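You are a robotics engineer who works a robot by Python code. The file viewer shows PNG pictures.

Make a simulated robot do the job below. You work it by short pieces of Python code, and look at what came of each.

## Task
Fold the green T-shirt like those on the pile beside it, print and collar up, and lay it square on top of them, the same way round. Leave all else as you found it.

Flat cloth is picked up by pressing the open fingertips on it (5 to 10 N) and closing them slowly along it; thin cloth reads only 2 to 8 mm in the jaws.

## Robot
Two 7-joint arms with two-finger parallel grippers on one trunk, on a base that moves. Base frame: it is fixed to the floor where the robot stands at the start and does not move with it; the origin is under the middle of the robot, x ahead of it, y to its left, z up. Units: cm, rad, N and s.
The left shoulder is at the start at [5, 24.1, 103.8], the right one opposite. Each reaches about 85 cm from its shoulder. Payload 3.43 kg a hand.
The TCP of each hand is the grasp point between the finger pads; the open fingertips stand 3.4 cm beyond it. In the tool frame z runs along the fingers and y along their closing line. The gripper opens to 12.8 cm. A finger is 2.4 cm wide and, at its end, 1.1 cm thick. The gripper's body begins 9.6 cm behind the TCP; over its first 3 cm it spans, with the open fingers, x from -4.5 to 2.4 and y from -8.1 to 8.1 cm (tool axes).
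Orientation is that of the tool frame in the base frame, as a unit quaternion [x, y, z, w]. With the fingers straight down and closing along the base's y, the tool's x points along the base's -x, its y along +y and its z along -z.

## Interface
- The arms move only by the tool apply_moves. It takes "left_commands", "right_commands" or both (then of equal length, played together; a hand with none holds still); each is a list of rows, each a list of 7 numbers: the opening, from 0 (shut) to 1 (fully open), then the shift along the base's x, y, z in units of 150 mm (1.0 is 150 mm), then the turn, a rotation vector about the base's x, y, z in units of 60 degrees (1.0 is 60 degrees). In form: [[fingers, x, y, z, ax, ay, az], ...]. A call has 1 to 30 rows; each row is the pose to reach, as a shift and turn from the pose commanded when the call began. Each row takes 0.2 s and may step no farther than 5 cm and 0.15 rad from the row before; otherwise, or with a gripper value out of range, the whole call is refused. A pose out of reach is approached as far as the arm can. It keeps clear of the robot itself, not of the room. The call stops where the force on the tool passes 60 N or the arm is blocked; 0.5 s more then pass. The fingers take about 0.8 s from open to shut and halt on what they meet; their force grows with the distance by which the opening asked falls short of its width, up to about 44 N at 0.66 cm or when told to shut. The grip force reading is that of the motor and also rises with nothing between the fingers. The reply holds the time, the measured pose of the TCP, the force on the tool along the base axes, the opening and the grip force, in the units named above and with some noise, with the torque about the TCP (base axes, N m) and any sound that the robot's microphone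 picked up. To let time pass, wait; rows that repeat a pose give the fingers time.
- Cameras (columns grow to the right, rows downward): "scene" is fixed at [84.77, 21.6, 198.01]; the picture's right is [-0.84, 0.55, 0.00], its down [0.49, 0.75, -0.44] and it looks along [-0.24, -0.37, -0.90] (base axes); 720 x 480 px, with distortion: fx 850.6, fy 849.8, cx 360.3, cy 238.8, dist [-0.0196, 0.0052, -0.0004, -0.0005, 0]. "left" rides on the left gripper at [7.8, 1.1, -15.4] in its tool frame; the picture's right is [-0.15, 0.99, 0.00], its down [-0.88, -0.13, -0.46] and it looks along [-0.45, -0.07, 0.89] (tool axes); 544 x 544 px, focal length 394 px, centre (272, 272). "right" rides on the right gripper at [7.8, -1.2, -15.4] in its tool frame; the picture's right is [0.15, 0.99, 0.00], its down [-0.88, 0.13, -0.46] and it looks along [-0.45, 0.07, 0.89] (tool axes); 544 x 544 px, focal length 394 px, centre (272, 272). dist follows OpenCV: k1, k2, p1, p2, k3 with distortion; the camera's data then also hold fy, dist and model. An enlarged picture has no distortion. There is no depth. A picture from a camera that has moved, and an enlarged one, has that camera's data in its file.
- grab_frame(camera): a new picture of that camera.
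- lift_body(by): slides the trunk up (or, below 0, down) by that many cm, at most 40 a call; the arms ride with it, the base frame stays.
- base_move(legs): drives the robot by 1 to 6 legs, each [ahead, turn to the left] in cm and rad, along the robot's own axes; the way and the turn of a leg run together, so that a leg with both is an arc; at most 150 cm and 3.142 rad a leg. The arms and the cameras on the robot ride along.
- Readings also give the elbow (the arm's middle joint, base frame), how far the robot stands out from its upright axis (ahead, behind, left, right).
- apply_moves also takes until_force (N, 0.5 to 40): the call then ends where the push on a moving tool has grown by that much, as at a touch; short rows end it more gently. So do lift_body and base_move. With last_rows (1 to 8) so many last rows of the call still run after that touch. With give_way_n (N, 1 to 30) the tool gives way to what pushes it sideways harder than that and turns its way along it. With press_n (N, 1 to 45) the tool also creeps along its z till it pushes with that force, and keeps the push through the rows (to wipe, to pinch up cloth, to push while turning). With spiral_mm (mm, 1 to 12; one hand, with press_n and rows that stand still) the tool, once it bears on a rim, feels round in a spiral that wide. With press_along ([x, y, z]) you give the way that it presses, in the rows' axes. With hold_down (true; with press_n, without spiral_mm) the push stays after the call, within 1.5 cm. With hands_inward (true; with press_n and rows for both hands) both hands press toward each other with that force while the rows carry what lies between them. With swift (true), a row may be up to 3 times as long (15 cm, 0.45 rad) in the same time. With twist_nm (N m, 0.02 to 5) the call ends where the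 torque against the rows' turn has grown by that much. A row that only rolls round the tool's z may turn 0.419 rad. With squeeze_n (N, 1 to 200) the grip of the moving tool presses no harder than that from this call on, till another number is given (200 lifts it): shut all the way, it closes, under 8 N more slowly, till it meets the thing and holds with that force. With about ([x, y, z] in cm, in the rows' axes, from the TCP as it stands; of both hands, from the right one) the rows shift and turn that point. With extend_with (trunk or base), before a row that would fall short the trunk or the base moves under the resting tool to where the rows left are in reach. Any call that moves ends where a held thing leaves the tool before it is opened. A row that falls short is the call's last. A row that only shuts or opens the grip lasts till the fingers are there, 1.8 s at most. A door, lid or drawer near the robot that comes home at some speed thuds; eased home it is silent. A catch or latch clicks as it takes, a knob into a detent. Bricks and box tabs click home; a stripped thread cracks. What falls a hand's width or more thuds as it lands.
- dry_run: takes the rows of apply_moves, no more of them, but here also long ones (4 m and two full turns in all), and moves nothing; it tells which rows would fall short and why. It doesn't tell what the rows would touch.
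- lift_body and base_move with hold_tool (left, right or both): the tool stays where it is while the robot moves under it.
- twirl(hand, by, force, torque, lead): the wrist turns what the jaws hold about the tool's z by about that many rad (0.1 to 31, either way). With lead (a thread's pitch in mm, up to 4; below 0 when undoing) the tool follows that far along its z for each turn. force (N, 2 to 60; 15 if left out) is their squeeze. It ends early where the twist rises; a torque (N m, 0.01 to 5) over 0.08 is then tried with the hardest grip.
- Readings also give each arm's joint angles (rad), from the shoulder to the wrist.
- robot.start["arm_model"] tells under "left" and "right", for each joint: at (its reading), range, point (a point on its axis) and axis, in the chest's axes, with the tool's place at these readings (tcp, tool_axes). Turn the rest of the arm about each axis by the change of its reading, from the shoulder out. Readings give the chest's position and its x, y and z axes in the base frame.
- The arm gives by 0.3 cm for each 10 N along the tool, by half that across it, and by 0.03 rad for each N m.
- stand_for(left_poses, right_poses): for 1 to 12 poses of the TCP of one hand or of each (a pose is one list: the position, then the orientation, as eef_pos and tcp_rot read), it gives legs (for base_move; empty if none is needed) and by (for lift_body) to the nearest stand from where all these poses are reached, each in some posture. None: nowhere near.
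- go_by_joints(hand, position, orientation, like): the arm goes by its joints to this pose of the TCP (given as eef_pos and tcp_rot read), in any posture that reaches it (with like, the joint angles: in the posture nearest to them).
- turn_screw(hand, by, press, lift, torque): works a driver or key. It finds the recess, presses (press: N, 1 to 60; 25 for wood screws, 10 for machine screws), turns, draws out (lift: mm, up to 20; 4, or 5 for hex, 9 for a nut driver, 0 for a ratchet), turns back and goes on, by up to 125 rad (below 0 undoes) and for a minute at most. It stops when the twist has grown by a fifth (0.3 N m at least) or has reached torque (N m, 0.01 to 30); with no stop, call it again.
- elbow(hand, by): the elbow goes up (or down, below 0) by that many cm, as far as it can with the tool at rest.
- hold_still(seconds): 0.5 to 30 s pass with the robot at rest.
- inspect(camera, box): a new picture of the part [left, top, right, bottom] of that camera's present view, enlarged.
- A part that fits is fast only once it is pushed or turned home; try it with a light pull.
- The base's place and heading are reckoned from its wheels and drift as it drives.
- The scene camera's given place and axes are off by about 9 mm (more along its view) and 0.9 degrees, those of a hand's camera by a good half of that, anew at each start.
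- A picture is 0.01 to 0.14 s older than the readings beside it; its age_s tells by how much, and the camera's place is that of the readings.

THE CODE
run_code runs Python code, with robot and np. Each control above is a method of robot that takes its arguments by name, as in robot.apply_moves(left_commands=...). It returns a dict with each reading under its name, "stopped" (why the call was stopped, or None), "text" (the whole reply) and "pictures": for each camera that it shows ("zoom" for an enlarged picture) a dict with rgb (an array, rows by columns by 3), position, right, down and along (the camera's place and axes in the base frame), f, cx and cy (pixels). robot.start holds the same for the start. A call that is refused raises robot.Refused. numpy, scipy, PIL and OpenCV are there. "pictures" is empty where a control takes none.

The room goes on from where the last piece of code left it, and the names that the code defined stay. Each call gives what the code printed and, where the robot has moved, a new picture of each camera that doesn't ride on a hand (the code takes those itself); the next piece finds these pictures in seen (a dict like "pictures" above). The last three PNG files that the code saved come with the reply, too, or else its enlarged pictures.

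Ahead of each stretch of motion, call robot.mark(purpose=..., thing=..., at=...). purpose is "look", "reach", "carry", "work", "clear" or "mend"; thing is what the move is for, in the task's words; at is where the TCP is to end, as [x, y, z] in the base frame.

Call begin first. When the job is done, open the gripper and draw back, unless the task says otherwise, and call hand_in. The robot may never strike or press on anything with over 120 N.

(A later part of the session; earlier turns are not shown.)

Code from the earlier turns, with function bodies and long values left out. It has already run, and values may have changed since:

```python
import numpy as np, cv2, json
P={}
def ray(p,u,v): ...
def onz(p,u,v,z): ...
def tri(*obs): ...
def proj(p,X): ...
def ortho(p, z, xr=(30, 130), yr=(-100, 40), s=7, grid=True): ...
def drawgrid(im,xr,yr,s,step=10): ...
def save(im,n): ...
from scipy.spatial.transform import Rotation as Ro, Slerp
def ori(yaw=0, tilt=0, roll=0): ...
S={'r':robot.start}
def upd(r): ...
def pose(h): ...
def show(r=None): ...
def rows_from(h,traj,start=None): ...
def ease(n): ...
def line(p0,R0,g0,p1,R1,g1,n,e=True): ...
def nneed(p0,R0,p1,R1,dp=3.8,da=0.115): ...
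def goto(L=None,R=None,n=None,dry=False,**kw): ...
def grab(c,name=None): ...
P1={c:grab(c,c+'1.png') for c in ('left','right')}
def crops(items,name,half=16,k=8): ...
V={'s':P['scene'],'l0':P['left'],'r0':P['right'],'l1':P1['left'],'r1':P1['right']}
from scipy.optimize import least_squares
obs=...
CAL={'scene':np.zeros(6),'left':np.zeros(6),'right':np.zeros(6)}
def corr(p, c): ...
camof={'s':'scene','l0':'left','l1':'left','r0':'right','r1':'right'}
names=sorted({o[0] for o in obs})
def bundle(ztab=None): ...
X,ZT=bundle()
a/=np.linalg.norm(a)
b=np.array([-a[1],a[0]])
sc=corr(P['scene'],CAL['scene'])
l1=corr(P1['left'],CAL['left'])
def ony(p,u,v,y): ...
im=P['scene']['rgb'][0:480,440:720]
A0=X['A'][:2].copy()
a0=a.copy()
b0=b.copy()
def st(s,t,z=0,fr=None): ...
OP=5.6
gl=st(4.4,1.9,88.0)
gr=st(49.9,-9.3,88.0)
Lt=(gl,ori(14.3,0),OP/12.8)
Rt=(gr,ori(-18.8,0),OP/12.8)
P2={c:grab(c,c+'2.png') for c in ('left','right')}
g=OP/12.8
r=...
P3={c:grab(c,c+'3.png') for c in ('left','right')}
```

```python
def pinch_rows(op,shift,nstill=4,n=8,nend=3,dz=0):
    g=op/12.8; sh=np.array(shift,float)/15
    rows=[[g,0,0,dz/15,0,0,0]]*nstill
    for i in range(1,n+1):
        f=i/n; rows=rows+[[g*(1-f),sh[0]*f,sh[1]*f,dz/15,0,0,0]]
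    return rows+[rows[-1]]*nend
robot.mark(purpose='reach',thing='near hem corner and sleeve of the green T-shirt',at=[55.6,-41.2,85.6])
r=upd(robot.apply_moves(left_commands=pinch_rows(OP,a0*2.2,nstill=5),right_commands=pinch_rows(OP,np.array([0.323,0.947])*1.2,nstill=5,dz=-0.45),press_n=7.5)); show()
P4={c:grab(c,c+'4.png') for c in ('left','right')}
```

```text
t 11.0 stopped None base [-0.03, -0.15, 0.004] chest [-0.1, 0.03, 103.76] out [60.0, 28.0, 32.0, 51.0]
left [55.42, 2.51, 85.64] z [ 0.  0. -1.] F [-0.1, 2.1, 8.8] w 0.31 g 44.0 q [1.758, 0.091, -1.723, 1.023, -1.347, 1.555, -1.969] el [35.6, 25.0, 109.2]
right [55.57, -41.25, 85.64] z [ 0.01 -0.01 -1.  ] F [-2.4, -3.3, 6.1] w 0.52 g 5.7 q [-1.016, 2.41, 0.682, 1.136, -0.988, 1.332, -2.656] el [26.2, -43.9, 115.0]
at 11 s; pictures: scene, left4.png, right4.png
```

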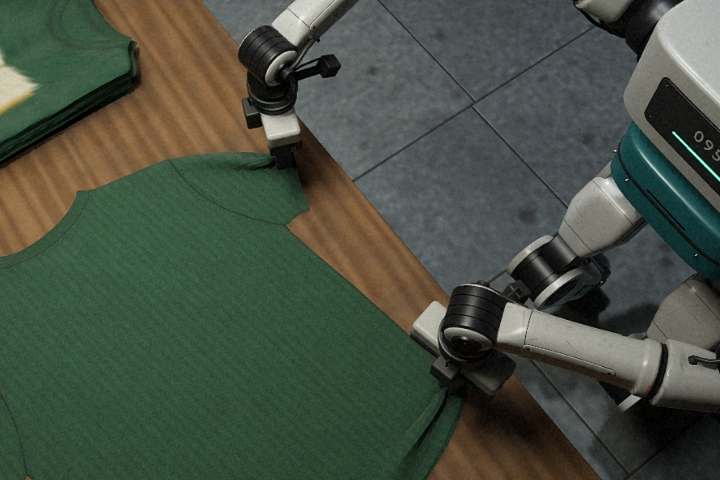

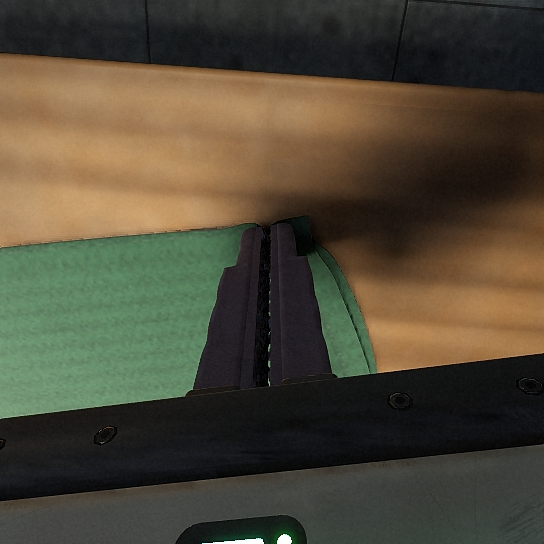

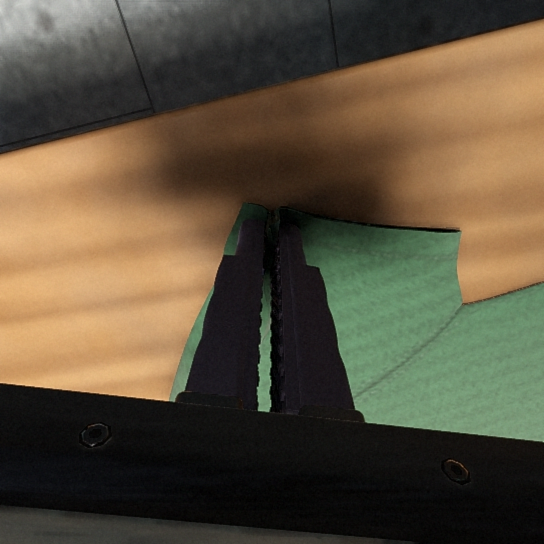

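```python
def frame(A,deg):
    t=np.radians(deg); return (np.array(A,float),np.array([np.sin(t),-np.cos(t)]),np.array([np.cos(t),np.sin(t)]))
def tost(p,fr): 
    d=np.array(p[:2])-fr[0]; return np.array([d@fr[1],d@fr[2]])
F0=(A0,a0,b0); F1=frame((40.0,16.5),1.9)
sl=tost(pose('left')[0],F0); sr=tost(pose('right')[0],F0); print(sl,sr)
N=14; tl=[];tr=[]
for i,f in enumerate(ease(N)):
    fr=frame(A0+(F1[0]-A0)*f,14.33+(1.9-14.33)*f); z=85.64+min(3.0,1.2*(i+1))
    tl.append((st(*sl,z,fr),ori(14.3-12.4*f,0),0)); tr.append((st(*sr,z,fr),ori(-18.8-12.4*f,0),0))
def play(tl=None,tr=None,dry=False,**kw):
    a={}
    if tl is not None: a['left_commands']=rows_from('left',tl)
    if tr is not None: a['right_commands']=rows_from('right',tr)
    if dry:
        r=robot.dry_run(**a); print(r['text']); return r
    r=upd(robot.apply_moves(**a,**kw)); show(r); return r
d=play(tl,tr,dry=True); print(tl[-1][0],tr[-1][0])
if 'every row' in d['text']:
    robot.mark(purpose='work',thing='green T-shirt: draw it into reach',at=list(map(float,tr[-1][0])))
    play(tl,tr)
    P5={c:grab(c,c+'5.png') for c in ('left','right')}
    save(ortho(corr(grab('scene'),CAL['scene']),82.4,xr=(20,120),yr=(-90,35)),'o.png')
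```

```text
[6.44234165 1.94837393] [48.87729488 -8.73969623]
every row is in reach
[42.16089973 10.12579893 88.64      ] [ 32.88564415 -32.64018911  88.64      ]
t 14.3 stopped None base [-0.03, -0.15, 0.004] chest [0.01, -0.01, 103.82] out [47.0, 28.0, 44.0, 60.0]
left [42.19, 10.06, 88.24] z [-0.01  0.   -1.  ] F [0.7, 0.4, 1.1] w 0.31 g 44.0 q [1.854, 0.531, -1.656, 1.815, -1.316, 1.576, -1.841] el [31.7, 38.1, 111.4]
right [33.01, -32.59, 88.32] z [-0.01 -0.   -1.  ] F [-1.8, 2.0, 0.0] w 0.5 g 4.8 q [-0.312, 1.986, 0.443, 2.225, -1.187, 1.421, -1.826] el [10.8, -52.1, 115.9]
at 15 s; pictures: scene, left5.png, right5.png, o.png
```

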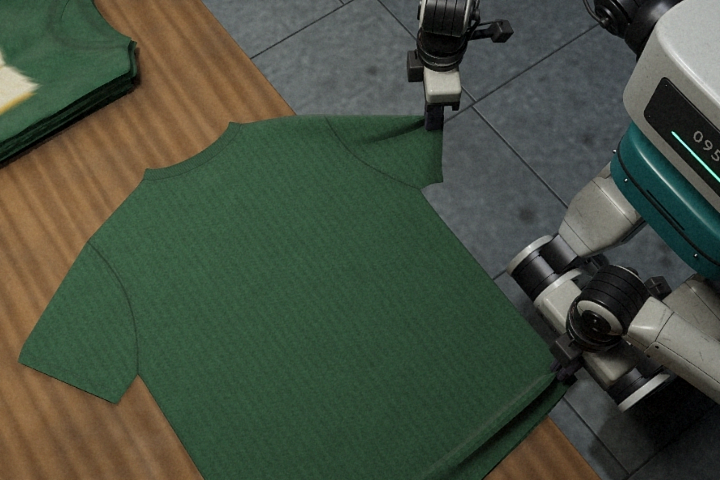

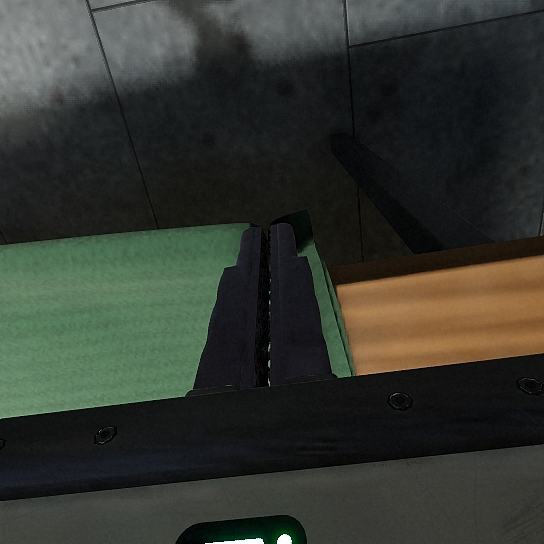

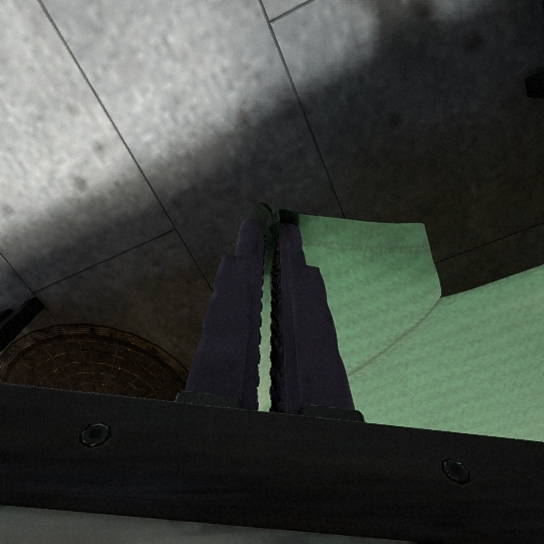

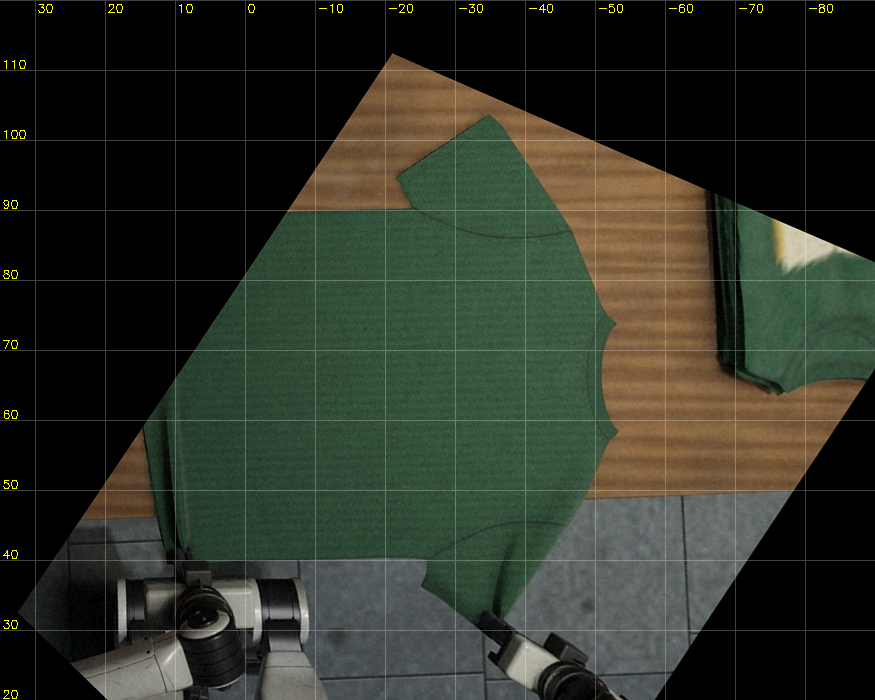

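```python
V.update({'l2':P2['left'],'r2':P2['right'],'l3':P3['left'],'r3':P3['right']}); camof.update({'l2':'left','l3':'left','r2':'right','r3':'right'})
obs+= [('A','l2',352,197),('D','r2',199,183),('C','r2',487,223),('B','r2',468,297),('D','r3',191,194),('C','r3',502,236),('B','r3',482,313),('A','l3',359,208)]
X,ZT=bundle(82.4)
for n in names: print(n,np.round(X[n],1),np.round(tost(X[n],(X['A'][:2],a0,b0)),1))
def SC(): return corr(grab('scene'),CAL['scene'])
s5=SC()
pts={'F':(231,122),'K':(146,169),'E2':(91,240),'J':(19,360),'I':(117,404),'H':(138,372),'edge':(203,478)}
crops([(k,s5,*v) for k,v in pts.items()],'c.png',half=12)
for k,v in pts.items(): print(k,np.round(onz(s5,*v,82.4),1))
i1=ortho(corr(P1['right'],CAL['right']),87,xr=(55,110),yr=(-105,-55),s=12)
i2=ortho(corr(P['scene'],CAL['scene']),87,xr=(55,110),yr=(-105,-55),s=12)
save(np.hstack([i1,i2]),'pile.png')
```

```text
z 82.38864509183229 cost 20.9420152384673
[ 0.1  0.1  1.   0.9 -0.6  0.   0.1  0.6  0.3 -0.1  0.2 -0.  -0.3  1.3
 -0.2  0.   0.3 -0.2 -0.4 -0.8  0.3 -0.   0.   0.2  0.   0.  -0.   0.
 -0.   0.   0.1  0.4  0.   0.1  0.  -0.  -0.9  0.1 -0.9 -1.4  1.1 -1.2
 -1.1 -1.2 -1.6  0.9 -0.9  0.4  0.4  0.4  1.3 -0.9  0.8 -0.7 -0.2  0.3
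  1.3  0.5]
{'scene': array([-0.005,  0.008,  0.011,  0.603,  0.635, -0.707]), 'left': array([ 0.002, -0.006,  0.006,  0.174, -0.173, -0.603]), 'right': array([-0.003,  0.001,  0.003, -0.083,  0.109,  0.388])}
A [52.5  8.7 82.3] [0. 0.]
B [ 62.2 -31.4  82.4] [41.3 -0.5]
C [ 57.4 -30.7  82.4] [39.4 -4.9]
D [ 52.3 -45.8  82.4] [ 52.8 -13.6]
E [ 71.4 -52.6  82.4] [64.2  3.2]
F [ 86.  -55.4  82.4] [70.4 16.6]
G [100.4  20.2  82.4] [ 0.7 49.3]
H [110.7 -19.6  82.4] [41.9 49.4]
I [114.8 -16.5  82.4] [39.9 54.2]
K [101.  -51.6  82.4] [70.5 32.1]
pn [ 64.8 -73.6  85.9] [82.8 -8.4]
F [ 58.8 -52.6  82.4]
K [ 74.4 -52.4  82.4]
E2 [ 87.1 -46.   82.4]
J [104.  -34.6  82.4]
I [ 95.4 -21.2  82.4]
H [ 90.8 -23.7  82.4]
edge [90.5 -5.8 82.4]
at 15 s; pictures: c.png, pile.png
```

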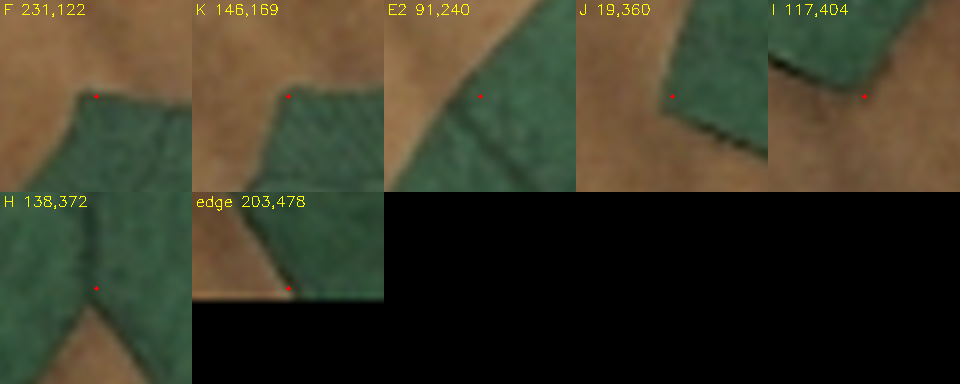

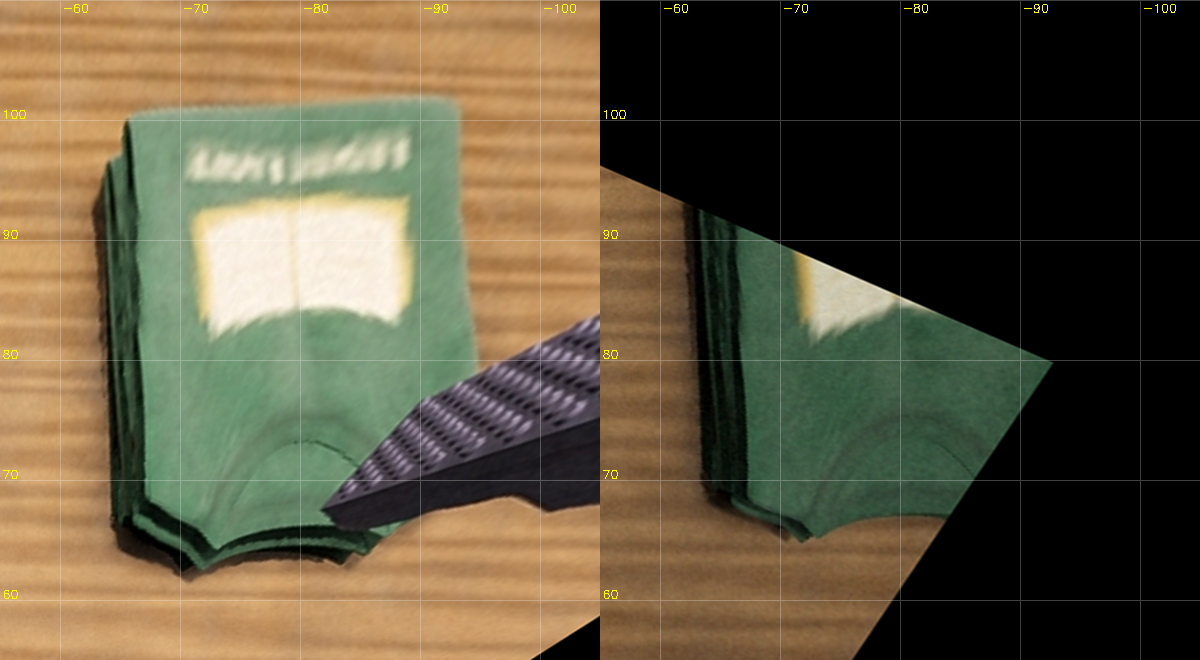

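```python
F1=frame((41.0,17.1),1.0)
HP=2.6
def tcp(hold,R,h=HP): return np.array(hold,float)-h*R.apply([0,0,1])
# own IK for planning
AM=robot.start['arm_model']
def fk(h,q):
    m=AM[h]; Rr=np.eye(3); t=np.zeros(3); pts=[]
    for i in range(7):
        pts.append(Rr@np.array(m['point'][i])+t)
        ax=np.array(m['axis'][i]); ax=ax/np.linalg.norm(ax); p=np.array(m['point'][i])
        Ri=Ro.from_rotvec(ax*(q[i]-m['at'][i])).as_matrix()
        t=Rr@(p-Ri@p)+t; Rr=Rr@Ri
    return Rr@np.array(m['tcp'])+t, Ro.from_matrix(Rr@np.array(m['tool_axes']).T), pts
def ik(h,p,R,base=(0,0,0),cz=103.8,q0=None):
    Rb=Ro.from_euler('z',base[2],degrees=True); pc=Rb.inv().apply(np.array(p,float)-[base[0],base[1],cz]); Rc=Rb.inv()*R
    q0=np.array(S['r'][h+'_joint angles'] if q0 is None else q0); rg=np.array(AM[h]['range'])
    lo,hi=rg[:,0]+0.04,rg[:,1]-0.04
    def res(q):
        a_,b_,_=fk(h,q); return np.concatenate([a_-pc,(b_*Rc.inv()).as_rotvec()*30,(q-q0)*0.05])
    s=least_squares(res,np.clip(q0,lo+1e-3,hi-1e-3),bounds=(lo,hi))
    el=Rb.apply(fk(h,s.x)[2][3])+[base[0],base[1],cz]
    return round(float(np.linalg.norm(s.fun[:6])),2),np.round(s.x,2),np.round(el)
print(fk('left',S['r']['left_joint angles'])[0],S['r']['left_eef_pos'])
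for cz in (103.8,113):
  for tilt in (-25,-35,-45,-55):
    Rl=ori(1,tilt);Rr=ori(28,tilt)
    print(cz,tilt,ik('left',tcp(st(6.4,18,84.5,F1),Rl),Rl,(25,0,0),cz),ik('right',tcp(st(48.9,28.6,84.5,F1),Rr),Rr,(25,0,0),cz))
  for tilt in (15,25,35):
    Rl=ori(1,tilt-15);Rr=ori(20,tilt)
    print('far',cz,tilt,ik('left',tcp(st(4.4,47.4,82.4,F1),Rl,3.4),Rl,(25,0,0),cz),ik('right',tcp(st(49.9,58.3,82.4,F1),Rr,3.4),Rr,(25,0,0),cz))
```

```text
[ 42.19817456  10.08895363 -15.53655885] [42.19, 10.06, 88.24]
103.8 -25 (0.0, array([ 1.74,  0.54, -1.65,  1.74, -1.01,  1.71, -1.91]), array([ 57.,  38., 108.])) (1.92, array([-1.11,  2.5 ,  0.99,  1.43, -1.12,  1.77, -2.96]), array([ 54., -41., 114.]))
103.8 -35 (0.0, array([ 1.67,  0.48, -1.64,  1.57, -0.93,  1.81, -1.98]), array([ 58.,  37., 107.])) (4.42, array([-1.11,  2.53,  0.95,  1.41, -1.08,  1.85, -2.96]), array([ 54., -41., 114.]))
103.8 -45 (0.0, array([ 1.6 ,  0.42, -1.64,  1.4 , -0.85,  1.93, -2.04]), array([ 59.,  35., 104.])) (7.65, array([-1.11,  2.53,  0.92,  1.42, -1.06,  1.93, -2.96]), array([ 54., -41., 114.]))
103.8 -55 (0.0, array([ 1.66,  0.33, -1.87,  1.22, -0.65,  1.97, -2.19]), array([ 60.,  32., 106.])) (10.96, array([-1.11,  2.53,  0.87,  1.44, -1.03,  1.97, -2.96]), array([ 54., -41., 114.]))
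far 103.8 15 (0.0, array([ 1.71,  0.1 , -1.72,  0.57, -1.39,  1.61, -2.66]), array([ 61.,  25., 108.])) (9.75, array([-1.11,  2.53,  0.84,  1.18, -1.21,  0.91, -2.96]), array([ 54., -41., 114.]))
far 103.8 25 (0.0, array([ 1.75,  0.3 , -1.74,  1.03, -1.48,  1.43, -2.41]), array([ 60.,  32., 109.])) (6.97, array([-1.11,  2.53,  0.78,  1.2 , -1.19,  0.75, -2.96]), array([ 54., -41., 114.]))
far 103.8 35 (0.0, array([ 1.78,  0.42, -1.77,  1.33, -1.64,  1.29, -2.2 ]), array([ 59.,  35., 109.])) (4.8, array([-1.11,  2.52,  0.7 ,  1.23, -1.17,  0.54, -2.96]), array([ 54., -41., 114.]))
113 -25 (0.0, array([ 1.59,  0.53, -1.74,  1.74, -1.17,  1.57, -1.95]), array([ 58.,  38., 113.])) (3.33, array([-1.11,  2.53,  0.74,  1.53, -1.1 ,  1.45, -2.96]), array([ 54., -41., 123.]))
113 -35 (0.0, array([ 1.52,  0.47, -1.72,  1.54, -1.07,  1.68, -2.06]), array([ 58.,  36., 111.])) (6.69, array([-1.11,  2.53,  0.74,  1.53, -1.08,  1.55, -2.96]), array([ 54., -41., 123.]))
113 -45 (0.0, array([ 1.45,  0.4 , -1.7 ,  1.34, -0.99,  1.82, -2.15]), array([ 59.,  34., 109.])) (10.19, array([-1.11,  2.53,  0.73,  1.53, -1.06,  1.65, -2.96]), array([ 54., -41., 123.]))
113 -55 (0.0, array([ 1.38,  0.31, -1.69,  1.12, -0.93,  1.97, -2.23]), array([ 60.,  32., 107.])) (13.69, array([-1.11,  2.53,  0.72,  1.53, -1.04,  1.74, -2.96]), array([ 54., -41., 123.]))
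far 113 15 (0.0, array([ 1.56,  0.11, -1.75,  0.59, -1.42,  1.46, -2.65]), array([ 61.,  25., 112.])) (11.53, array([-1.11,  2.53,  0.63,  1.3 , -1.15,  0.67, -2.96]), array([ 54., -41., 123.]))
far 113 25 (0.0, array([ 1.61,  0.3 , -1.8 ,  1.04, -1.55,  1.28, -2.38]), array([ 60.,  31., 114.])) (8.96, array([-1.11,  2.53,  0.56,  1.32, -1.14,  0.49, -2.96]), array([ 54., -41., 123.]))
far 113 35 (0.0, array([ 1.64,  0.41, -1.85,  1.32, -1.75,  1.14, -2.14]), array([ 59.,  35., 114.])) (6.95, array([-1.11,  2.53,  0.48,  1.35, -1.12,  0.28, -2.96]), array([ 54., -41., 123.]))
at 15 s; pictures: none, as the robot has not moved
```

```python
for bx in (25,):
 for yaw in (-10,0,10,20):
  for tilt in (-20,-30,-40):
    Rr=ori(yaw,tilt)
    print(bx,yaw,tilt,ik('right',tcp(st(48.9,28.6,84.5,F1),Rr),Rr,(bx,0,0)))
ql=np.array(S['r']['left_joint angles']); print(ql)
for q0 in ([1.8,0.4,1.7,1.2,1.3,1.4,2.0],[1.8,0.4,1.7,1.2,1.3,1.4,-1.0],[1.8,0.4,-1.7,1.2,-1.3,1.4,-2.0]):
  for tilt in (25,35,45):
    Rr=ori(20,tilt);print(tilt,ik('right',tcp(st(49.9,58.3,82.4,F1),Rr,3.4),Rr,(25,0,0),q0=q0))
```

```text
25 -10 -20 (0.0, array([-0.99,  2.46,  0.75,  1.34, -0.84,  1.6 , -2.59]), array([ 52., -43., 116.]))
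25 -10 -30 (0.72, array([-1.11,  2.53,  0.79,  1.14, -0.77,  1.77, -2.67]), array([ 54., -41., 114.]))
25 -10 -40 (3.94, array([-1.11,  2.53,  0.73,  1.12, -0.69,  1.84, -2.71]), array([ 54., -41., 114.]))
25 0 -20 (0.0, array([-1.  ,  2.49,  0.77,  1.35, -0.88,  1.61, -2.73]), array([ 52., -42., 116.]))
25 0 -30 (1.36, array([-1.11,  2.53,  0.84,  1.19, -0.86,  1.78, -2.77]), array([ 54., -41., 114.]))
25 0 -40 (4.69, array([-1.11,  2.53,  0.79,  1.18, -0.79,  1.86, -2.8 ]), array([ 54., -41., 114.]))
25 10 -20 (0.0, array([-1.  ,  2.51,  0.77,  1.36, -0.92,  1.62, -2.86]), array([ 53., -41., 117.]))
25 10 -30 (1.82, array([-1.11,  2.53,  0.88,  1.25, -0.94,  1.8 , -2.87]), array([ 54., -41., 114.]))
25 10 -40 (5.23, array([-1.11,  2.53,  0.84,  1.24, -0.89,  1.87, -2.89]), array([ 54., -41., 114.]))
25 20 -20 (0.0, array([-1.04,  2.49,  0.87,  1.4 , -1.02,  1.66, -2.96]), array([ 53., -42., 116.]))
25 20 -30 (2.12, array([-1.11,  2.53,  0.92,  1.32, -1.02,  1.8 , -2.96]), array([ 54., -41., 114.]))
25 20 -40 (5.57, array([-1.11,  2.53,  0.89,  1.32, -0.99,  1.88, -2.96]), array([ 54., -41., 114.]))
[ 1.854  0.531 -1.656  1.815 -1.316  1.576 -1.841]
25 (0.0, array([1.69, 0.01, 1.92, 0.39, 1.51, 1.23, 2.36]), array([ 61., -26., 107.]))
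35 (0.0, array([ 1.77, -0.15,  2.04,  0.86,  1.7 ,  1.08,  1.98]), array([ 60., -21., 109.]))
45 (0.0, array([ 1.8 , -0.2 ,  2.1 ,  1.1 ,  1.96,  1.03,  1.67]), array([ 60., -20., 110.]))
25 (0.0, array([1.69, 0.01, 1.9 , 0.39, 1.52, 1.23, 2.36]), array([ 61., -26., 107.]))
35 (0.0, array([ 1.8 , -0.14,  2.09,  0.86,  1.64,  1.06,  1.97]), array([ 60., -22., 110.]))
45 (0.0, array([ 1.91, -0.12,  2.35,  1.1 ,  1.76,  0.9 ,  1.62]), array([ 60., -22., 113.]))
25 (5.71, array([ 1.7 ,  0.64, -1.77,  1.03, -1.57,  1.04, -2.96]), array([ 56., -41., 107.]))
35 (3.88, array([ 1.7 ,  0.73, -1.81,  1.14, -1.57,  0.83, -2.96]), array([ 54., -43., 106.]))
45 (2.4, array([ 1.7 ,  0.82, -1.89,  1.24, -1.57,  0.6 , -2.96]), array([ 52., -46., 106.]))
at 15 s; pictures: none, as the robot has not moved
```

```python
def hold(h):
    p,R=pose(h); return p+HP*R.apply([0,0,1])
hl=hold('left');hr=hold('right'); print(hl,hr,tost(hl,F1),tost(hr,F1))
sl=tost(hl,F1); sr=tost(hr,F1)
N=10; tl=[];tr=[]
for f in ease(N):
    th=f*np.pi/2
    Rl=ori(1.9-0.9*f,-32*f); Rr=ori(-31.2+21*f,-14*f)
    pl=st(sl[0],10-(10-sl[1])*np.cos(th),hl[2]+(90.0-hl[2])*np.sin(th),F1)
    pr=st(sr[0],10-(10-sr[1])*np.cos(th),hr[2]+(99.0-hr[2])*np.sin(th),F1)
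    tl.append((tcp(pl,Rl),Rl,0)); tr.append((tcp(pr,Rr),Rr,0))
d=play(tl,tr,dry=True)
if 'every row' in d['text']:
    robot.mark(purpose='work',thing='green T-shirt: fold the near side in',at=list(map(float,tr[-1][0])))
    play(tl,tr)
    P6={c:grab(c,c+'6.png') for c in ('left','right')}
    print(ik('left',*pose('left'),(25,0,0)),ik('right',*pose('right'),(25,0,0)))
```

```text
[42.16906876 10.07012769 85.64010398] [ 32.98217185 -32.59310935  85.72015079] [7.04920469 1.04620251] [49.54561045 -8.88387133]
left hand would fall short: row 10 (row 10: joint 3, 6 at its end (1 is at the shoulder); short by 1.0 cm and 0.035 rad; no clear posture reaches the last pose from here; it does with the base 10.0 cm ahead and 0.0 to the left; it does with the tool turned by [0.314, -0.367, -0.192] rad about the base axes; with extend_with the robot looks for a place from which the rows are in reach)
right hand would fall short: row 10 (row 10: joint 2, 6 at its end (1 is at the shoulder); short by 0.7 cm and 0.017 rad; another posture of the arm reaches the last pose; with extend_with the robot looks for a place from which the rows are in reach)
at 15 s; pictures: scene
```

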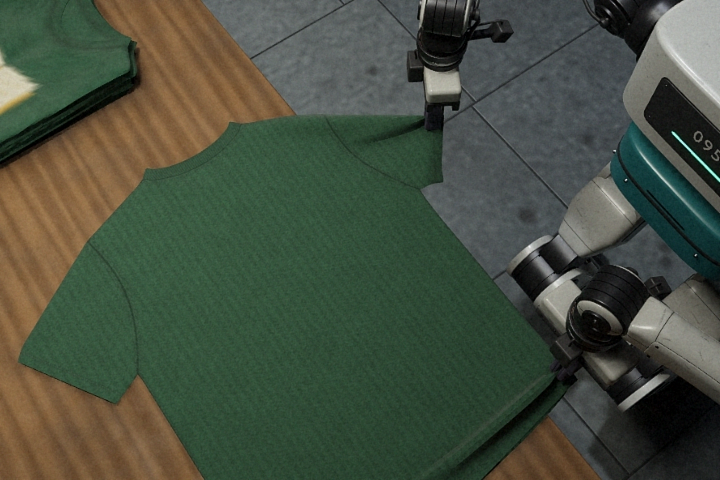

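```python
F1=frame((40.5,17.1),1.4)
sl=tost(hl,F1); sr=tost(hr,F1)
N=10; tl=[];tr=[]
for f in ease(N):
    th=f*np.pi/2
    Rl=ori(1.9-0.5*f,-22*f); Rr=ori(-31.2+18*f,-5*f)
    pl=st(sl[0],10-(10-sl[1])*np.cos(th),hl[2]+(90.0-hl[2])*np.sin(th),F1)
    pr=st(sr[0],10-(10-sr[1])*np.cos(th),hr[2]+(99.0-hr[2])*np.sin(th),F1)
    tl.append((tcp(pl,Rl),Rl,0)); tr.append((tcp(pr,Rr),Rr,0))
d=play(tl,tr,dry=True)
if 'every row' in d['text']:
    robot.mark(purpose='work',thing='green T-shirt: fold the near side in',at=list(map(float,tr[-1][0])))
    play(tl,tr)
    P6={c:grab(c,c+'6.png') for c in ('left','right')}
    print(ik('left',*pose('left'),(25,0,0)),ik('right',*pose('right'),(25,0,0)))
```

```text
every row is in reach
t 17.8 stopped None base [-0.03, -0.15, 0.004] chest [-0.01, -0.0, 103.73] out [66.0, 28.0, 33.0, 47.0]
left [51.65, 10.24, 92.42] z [-0.37 -0.01 -0.93] F [-0.2, 0.8, 2.0] w 0.31 g 43.9 q [1.794, 0.145, -1.658, 0.782, -1.126, 1.977, -2.416] el [35.2, 26.6, 110.4]
right [51.94, -32.12, 101.51] z [-0.09  0.03 -1.  ] F [-2.2, 2.7, -0.2] w 0.5 g 5.0 q [-0.801, 2.553, 0.831, 1.101, -0.866, 1.73, -2.604] el [25.1, -40.1, 121.3]
(0.0, array([ 1.94,  0.6 , -1.6 ,  2.06, -0.85,  1.62, -1.65]), array([ 55.,  40., 113.])) (0.0, array([-0.29,  1.9 ,  0.94,  2.13, -0.86,  1.93, -2.02]), array([ 34., -53., 114.]))
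at 19 s; pictures: scene, left6.png, right6.png
```

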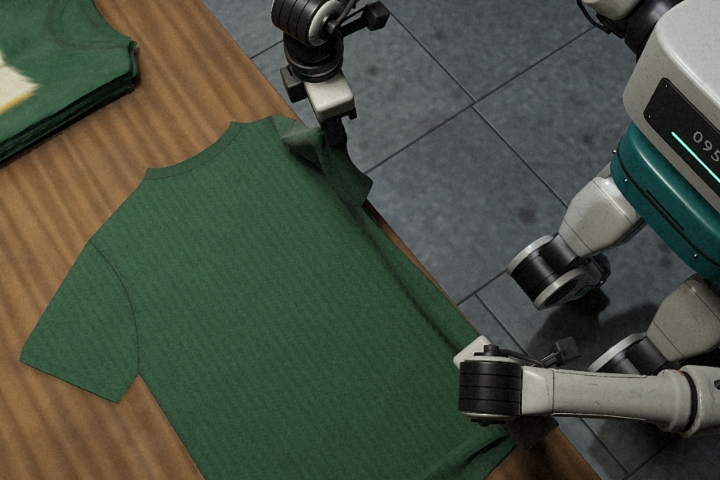

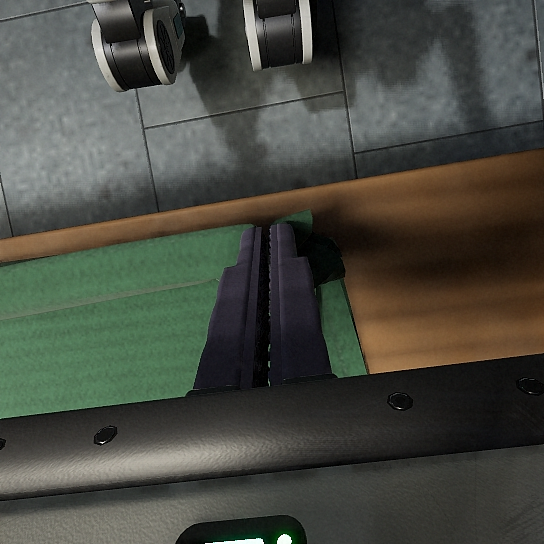

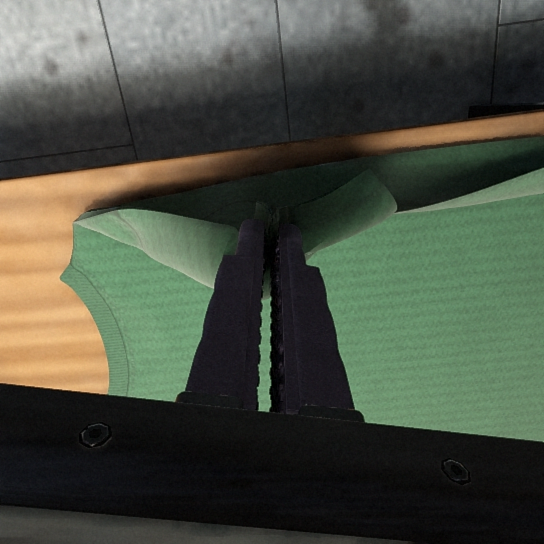

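```python
def zoom(c,box,name):
    p=robot.inspect(camera=c,box=box)['pictures']['zoom']; save(p['rgb'],name); return p
zoom('scene',[230,100,590,480],'z.png')
robot.mark(purpose='work',thing='green T-shirt: fold the near side in',at=[51.9,-32.1,101.5])
r=upd(robot.base_move(legs=[[25,0]],hold_tool='both')); show()
P7={c:grab(c,c+'7.png') for c in ('left','right')}
```

```text
t 24.3 stopped None base [24.9, 0.04, 0.0] chest [24.71, -0.03, 103.73] out [40.0, 28.0, 46.0, 60.0]
left [51.34, 10.21, 92.42] z [-0.37 -0.01 -0.93] F [0.2, 0.4, 1.8] w 0.31 g 44.1 q [1.895, 0.606, -1.557, 2.059, -0.866, 1.642, -1.63] el [55.0, 40.1, 112.3]
right [51.63, -32.22, 101.54] z [-0.08  0.03 -1.  ] F [-1.2, 2.5, -0.3] w 0.5 g 4.5 q [-0.138, 1.943, 0.756, 2.126, -0.834, 1.878, -2.072] el [32.8, -52.5, 115.9]
at 25 s; pictures: scene, z.png, left7.png, right7.png
```

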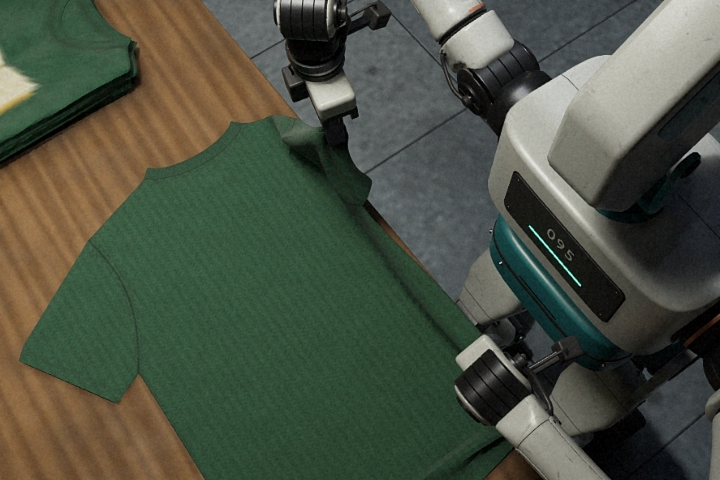

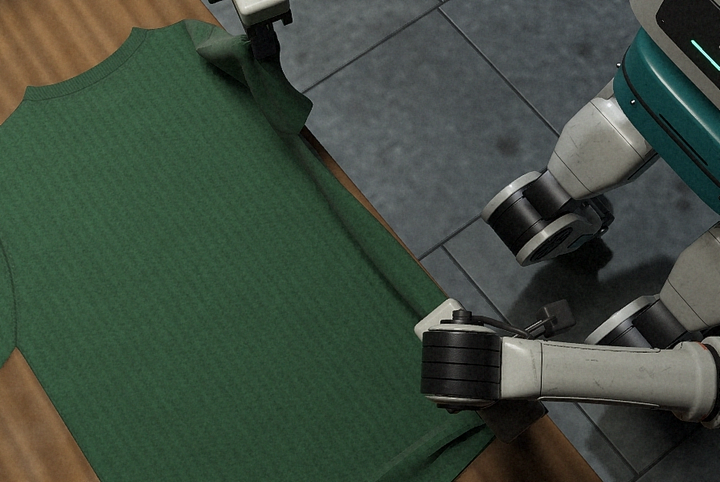

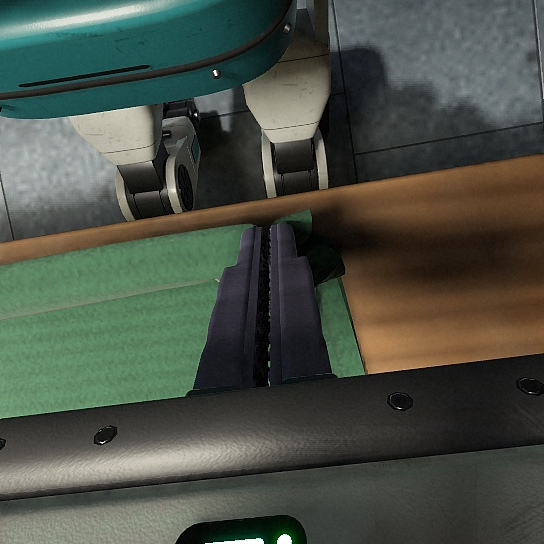

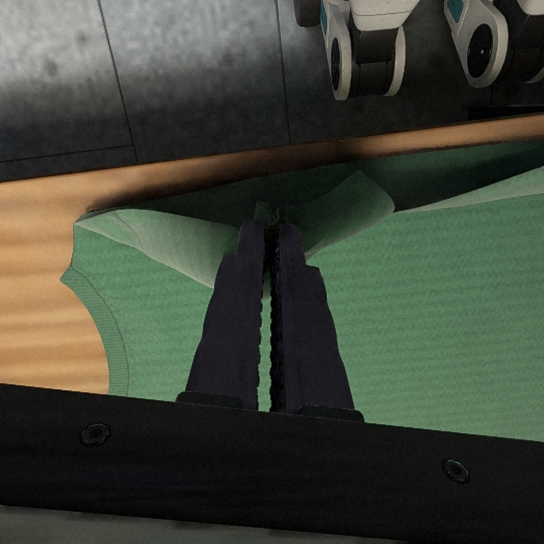

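```python
hl=hold('left');hr=hold('right'); sl=tost(hl,F1); sr=tost(hr,F1); print(sl,sr)
def second(tlt,trt,yr,tle=17.0,tre=28.0,N=11):
    tl=[];tr=[]
    for f in ease(N):
        th=f*np.pi/2
        Rl=ori(1.4,-22+(tlt+22)*f); Rr=ori(-13.2+(yr+13.2)*f,-5+(trt+5)*f)
        pl=st(sl[0],sl[1]+(tle-sl[1])*np.sin(th),85.3+(hl[2]-85.3)*np.cos(th),F1)
        pr=st(sr[0],sr[1]+(tre-sr[1])*np.sin(th),85.0+(hr[2]-85.0)*np.cos(th),F1)
        tl.append((tcp(pl,Rl),Rl,0)); tr.append((tcp(pr,Rr),Rr,0))
    return tl,tr
for par in [(-60,-28,10),(-55,-24,10),(-50,-20,10),(-45,-16,8)]:
    tl,tr=second(*par); print(par); d=play(tl,tr,dry=True)
```

```text
[7.16065116 9.71749258] [49.50468033  9.70628155]
(-60, -28, 10)
every row is in reach
(-55, -24, 10)
every row is in reach
(-50, -20, 10)
every row is in reach
(-45, -16, 8)
every row is in reach
at 25 s; pictures: scene
```

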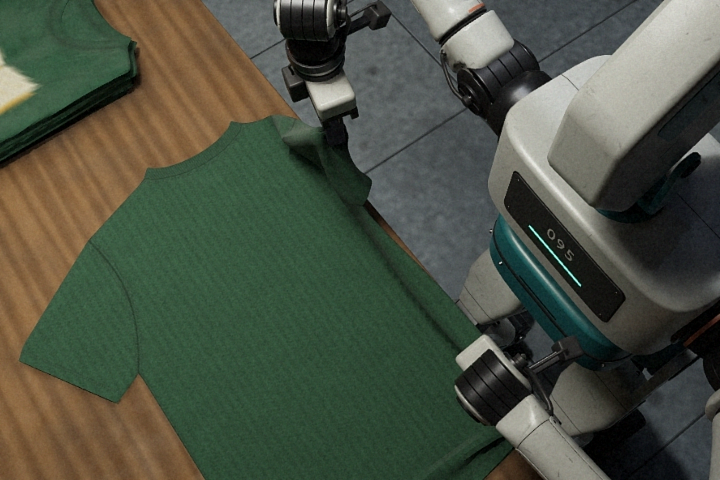

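```python
tl,tr=second(-60,-28,10)
robot.mark(purpose='work',thing='green T-shirt: fold the near side in',at=list(map(float,tr[-1][0])))
play(tl,tr)
P8={c:grab(c,c+'8.png') for c in ('left','right')}
save(ortho(SC(),83,xr=(35,110),yr=(-70,30),s=9),'o.png')
```

```text
t 27.9 stopped None base [24.91, 0.04, 0.0] chest [24.71, -0.03, 103.73] out [63.0, 28.0, 39.0, 47.0]
left [59.96, 10.43, 86.64] z [-0.86 -0.02 -0.5 ] F [-0.8, 1.1, 4.1] w 0.31 g 43.9 q [1.62, 0.319, -1.838, 1.203, -0.6, 2.009, -2.147] el [59.8, 32.0, 104.7]
right [70.88, -31.51, 87.25] z [-0.46 -0.08 -0.88] F [-1.5, 1.6, 1.4] w 0.38 g 44.0 q [-1.115, 2.559, 0.866, 1.204, -0.93, 1.803, -2.896] el [54.2, -40.0, 114.3]
at 30 s; pictures: scene, left8.png, right8.png, o.png
```

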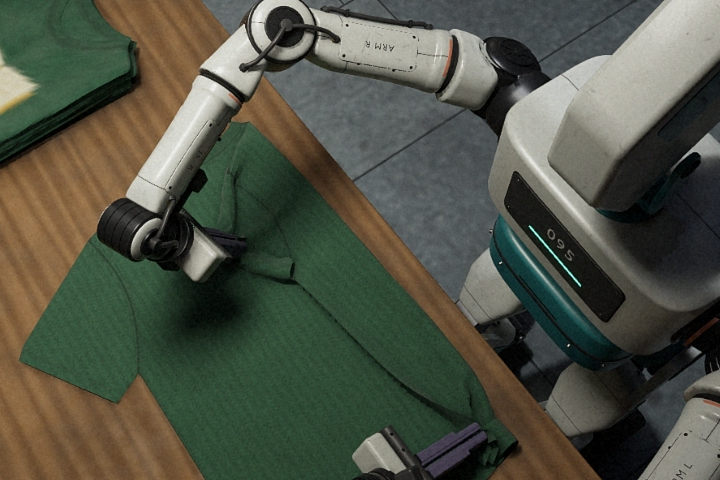

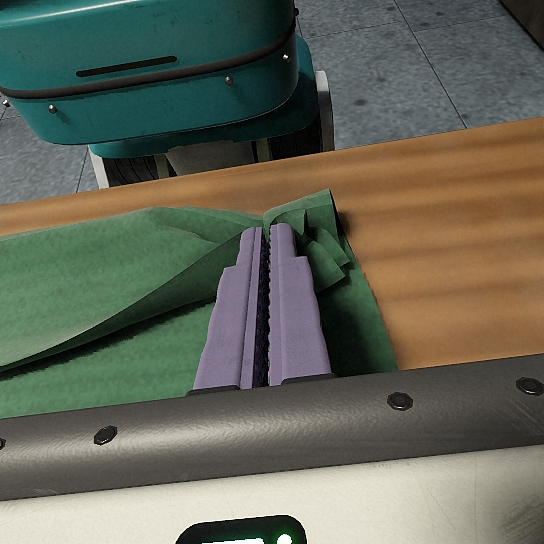

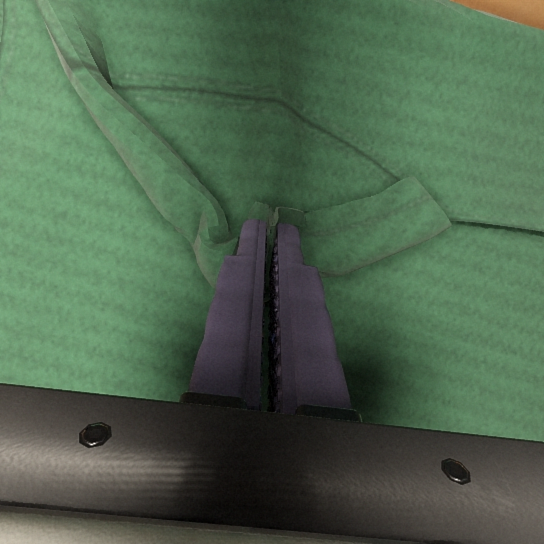

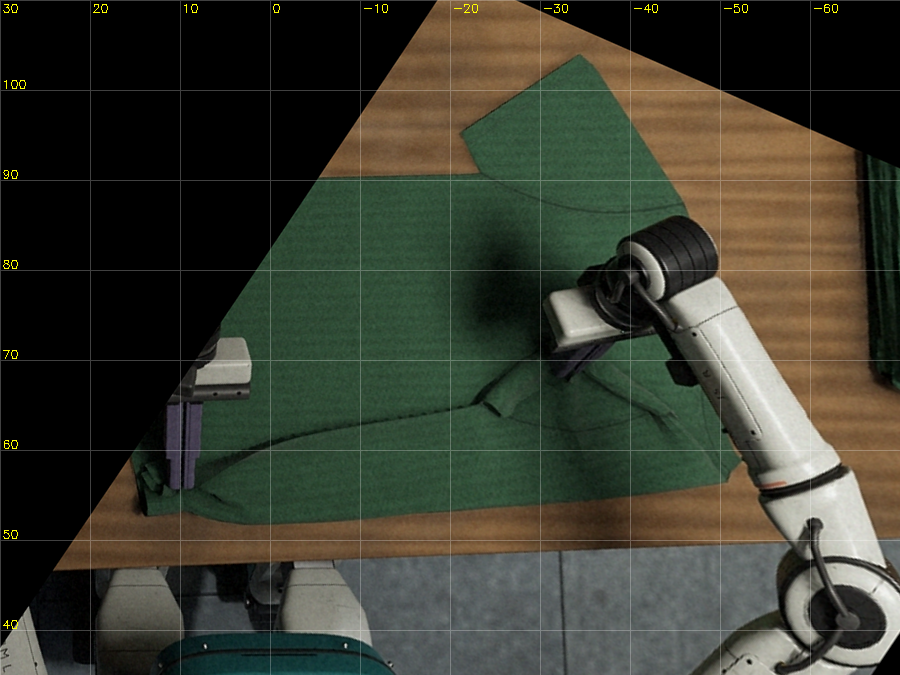

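```python
def HC(p,h): return corr(p,CAL[h])
print(tost(onz(HC(P7['right'],'right'),78,220,83),F1))
hr=hold('right'); sr=tost(hr,F1)
N=9; tr=[]
for f in ease(N):
    th=f*np.pi/2
    Rr=ori(10-8*f,-28+14*f)
    pr=st(sr[0]+(52.0-sr[0])*f,8.5+(sr[1]-8.5)*np.cos(th),hr[2]+(99.0-hr[2])*np.sin(th),F1)
    tr.append((tcp(pr,Rr),Rr,0))
d=play(None,tr,dry=True)
if 'every row' in d['text']:
    robot.mark(purpose='mend',thing='green T-shirt: straighten the near fold',at=list(map(float,tr[-1][0])))
    play(None,tr)
    P9={c:grab(c,c+'9.png') for c in ('left','right')}
    save(ortho(SC(),83,xr=(35,110),yr=(-70,30),s=9),'o.png')
```

```text
[66.52600139 10.65865073]
every row is in reach
t 36.6 stopped None base [24.91, 0.04, 0.0] chest [24.73, -0.02, 103.73] out [61.0, 28.0, 39.0, 59.0]
left [59.96, 10.39, 86.63] z [-0.86 -0.02 -0.5 ] F [-1.1, 0.5, 4.7] w 0.31 g 43.8 q [1.62, 0.319, -1.836, 1.204, -0.599, 2.007, -2.147] el [59.8, 32.0, 104.7]
right [50.94, -34.57, 101.57] z [-0.25 -0.01 -0.97] F [-0.2, 3.1, -0.5] w 0.38 g 44.5 q [-0.133, 2.014, 0.627, 2.033, -0.798, 1.955, -2.447] el [33.2, -51.7, 117.7]
at 37 s; pictures: scene, left9.png, right9.png, o.png
```

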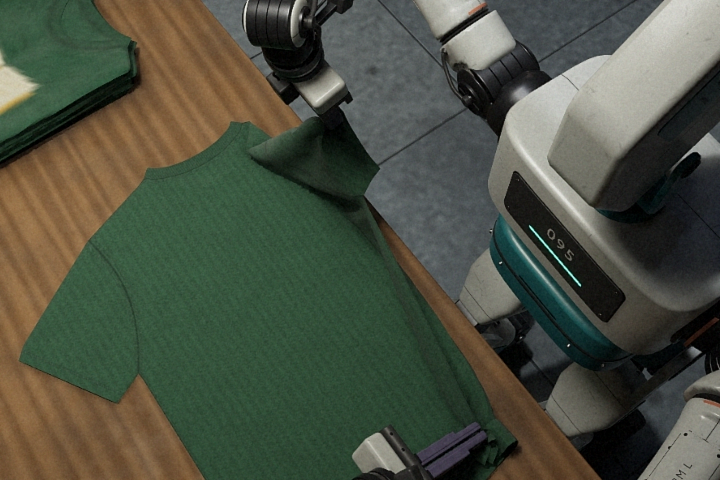

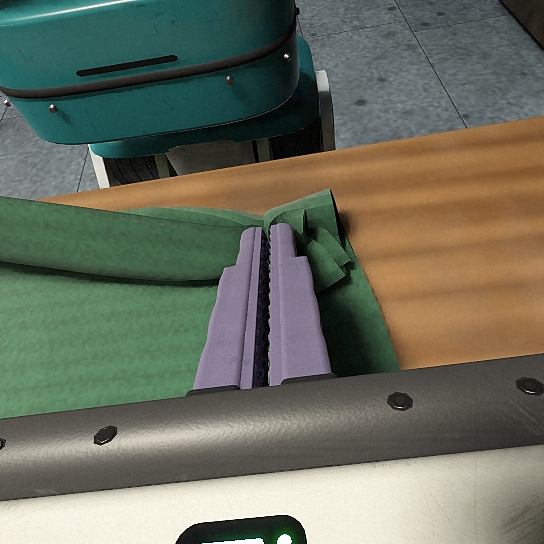

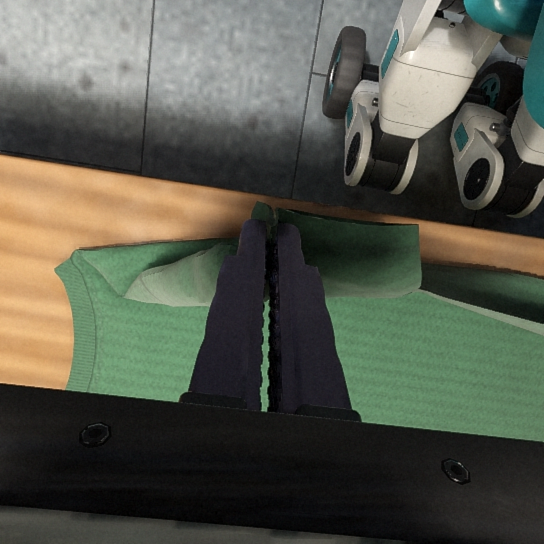

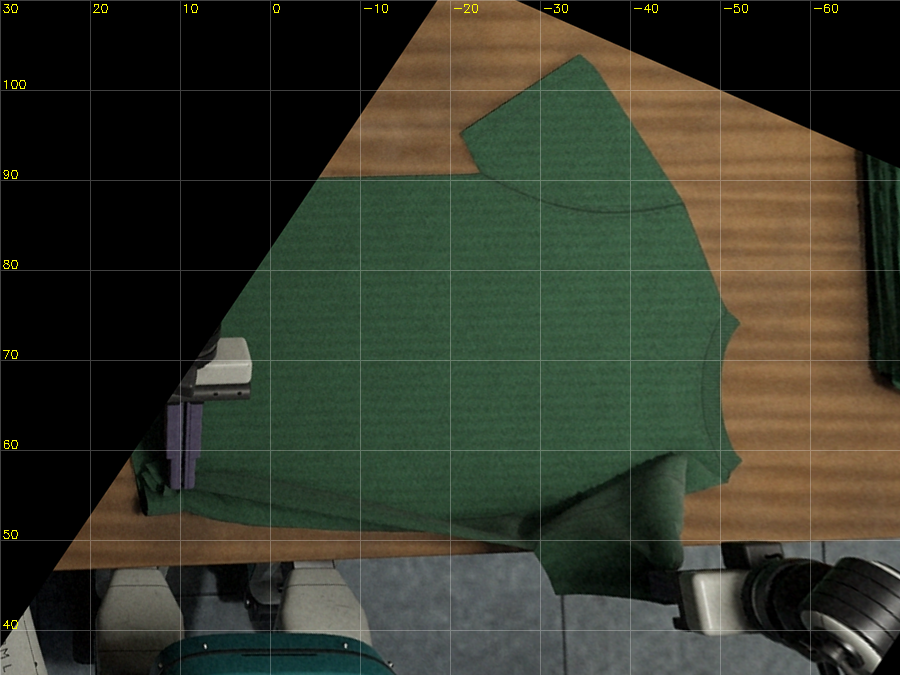

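```python
def holdpath(h,wps,n,g=0,fr=None):
    # wps: list of (s,t,z,yaw,tilt) for the hold point; smooth spline from the present pose
    from scipy.interpolate import PchipInterpolator,CubicSpline
    fr=fr or F1
    p0=hold(h);R0=pose(h)[1]
    Ps=np.array([p0]+[st(w[0],w[1],w[2],fr) for w in wps]); Rs=Ro.concatenate([R0]+[w[3] if isinstance(w[3],Ro) else ori(w[3],w[4]) for w in wps])
    u=np.concatenate([[0],np.cumsum(np.linalg.norm(np.diff(Ps,axis=0),axis=1)+1e-3)]);u/=u[-1]
    cs=CubicSpline(u,Ps,bc_type='natural');slp=Slerp(u,Rs)
    return [(tcp(cs(f),slp(min(f,1))),slp(min(f,1)),g) for f in ease(n)]
tr=holdpath('right',[(49.5,4.5,101.5,-8,-3),(49.0,0.5,98.0,-15,-10)],9)
d=play(None,tr,dry=True)
if 'every row' in d['text']:
    robot.mark(purpose='mend',thing='green T-shirt: straighten the near fold',at=list(map(float,tr[-1][0])))
    play(None,tr)
    P9={c:grab(c,c+'9.png') for c in ('left','right')}
    save(ortho(SC(),83,xr=(35,110),yr=(-70,30),s=9),'o.png')
```

```text
every row is in reach
t 39.7 stopped None base [24.91, 0.04, 0.0] chest [24.71, -0.03, 103.77] out [61.0, 28.0, 39.0, 59.0]
left [59.94, 10.39, 86.64] z [-0.86 -0.02 -0.5 ] F [0.1, -0.2, 5.4] w 0.31 g 44.1 q [1.62, 0.319, -1.838, 1.203, -0.6, 2.007, -2.147] el [59.8, 32.0, 104.7]
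right [42.61, -32.01, 100.55] z [-0.16  0.04 -0.99] F [1.1, 3.5, 0.6] w 0.38 g 44.3 q [0.557, 2.054, 0.122, 2.335, -0.616, 1.834, -2.119] el [23.6, -51.5, 117.2]
at 40 s; pictures: scene, left9.png, right9.png, o.png
```

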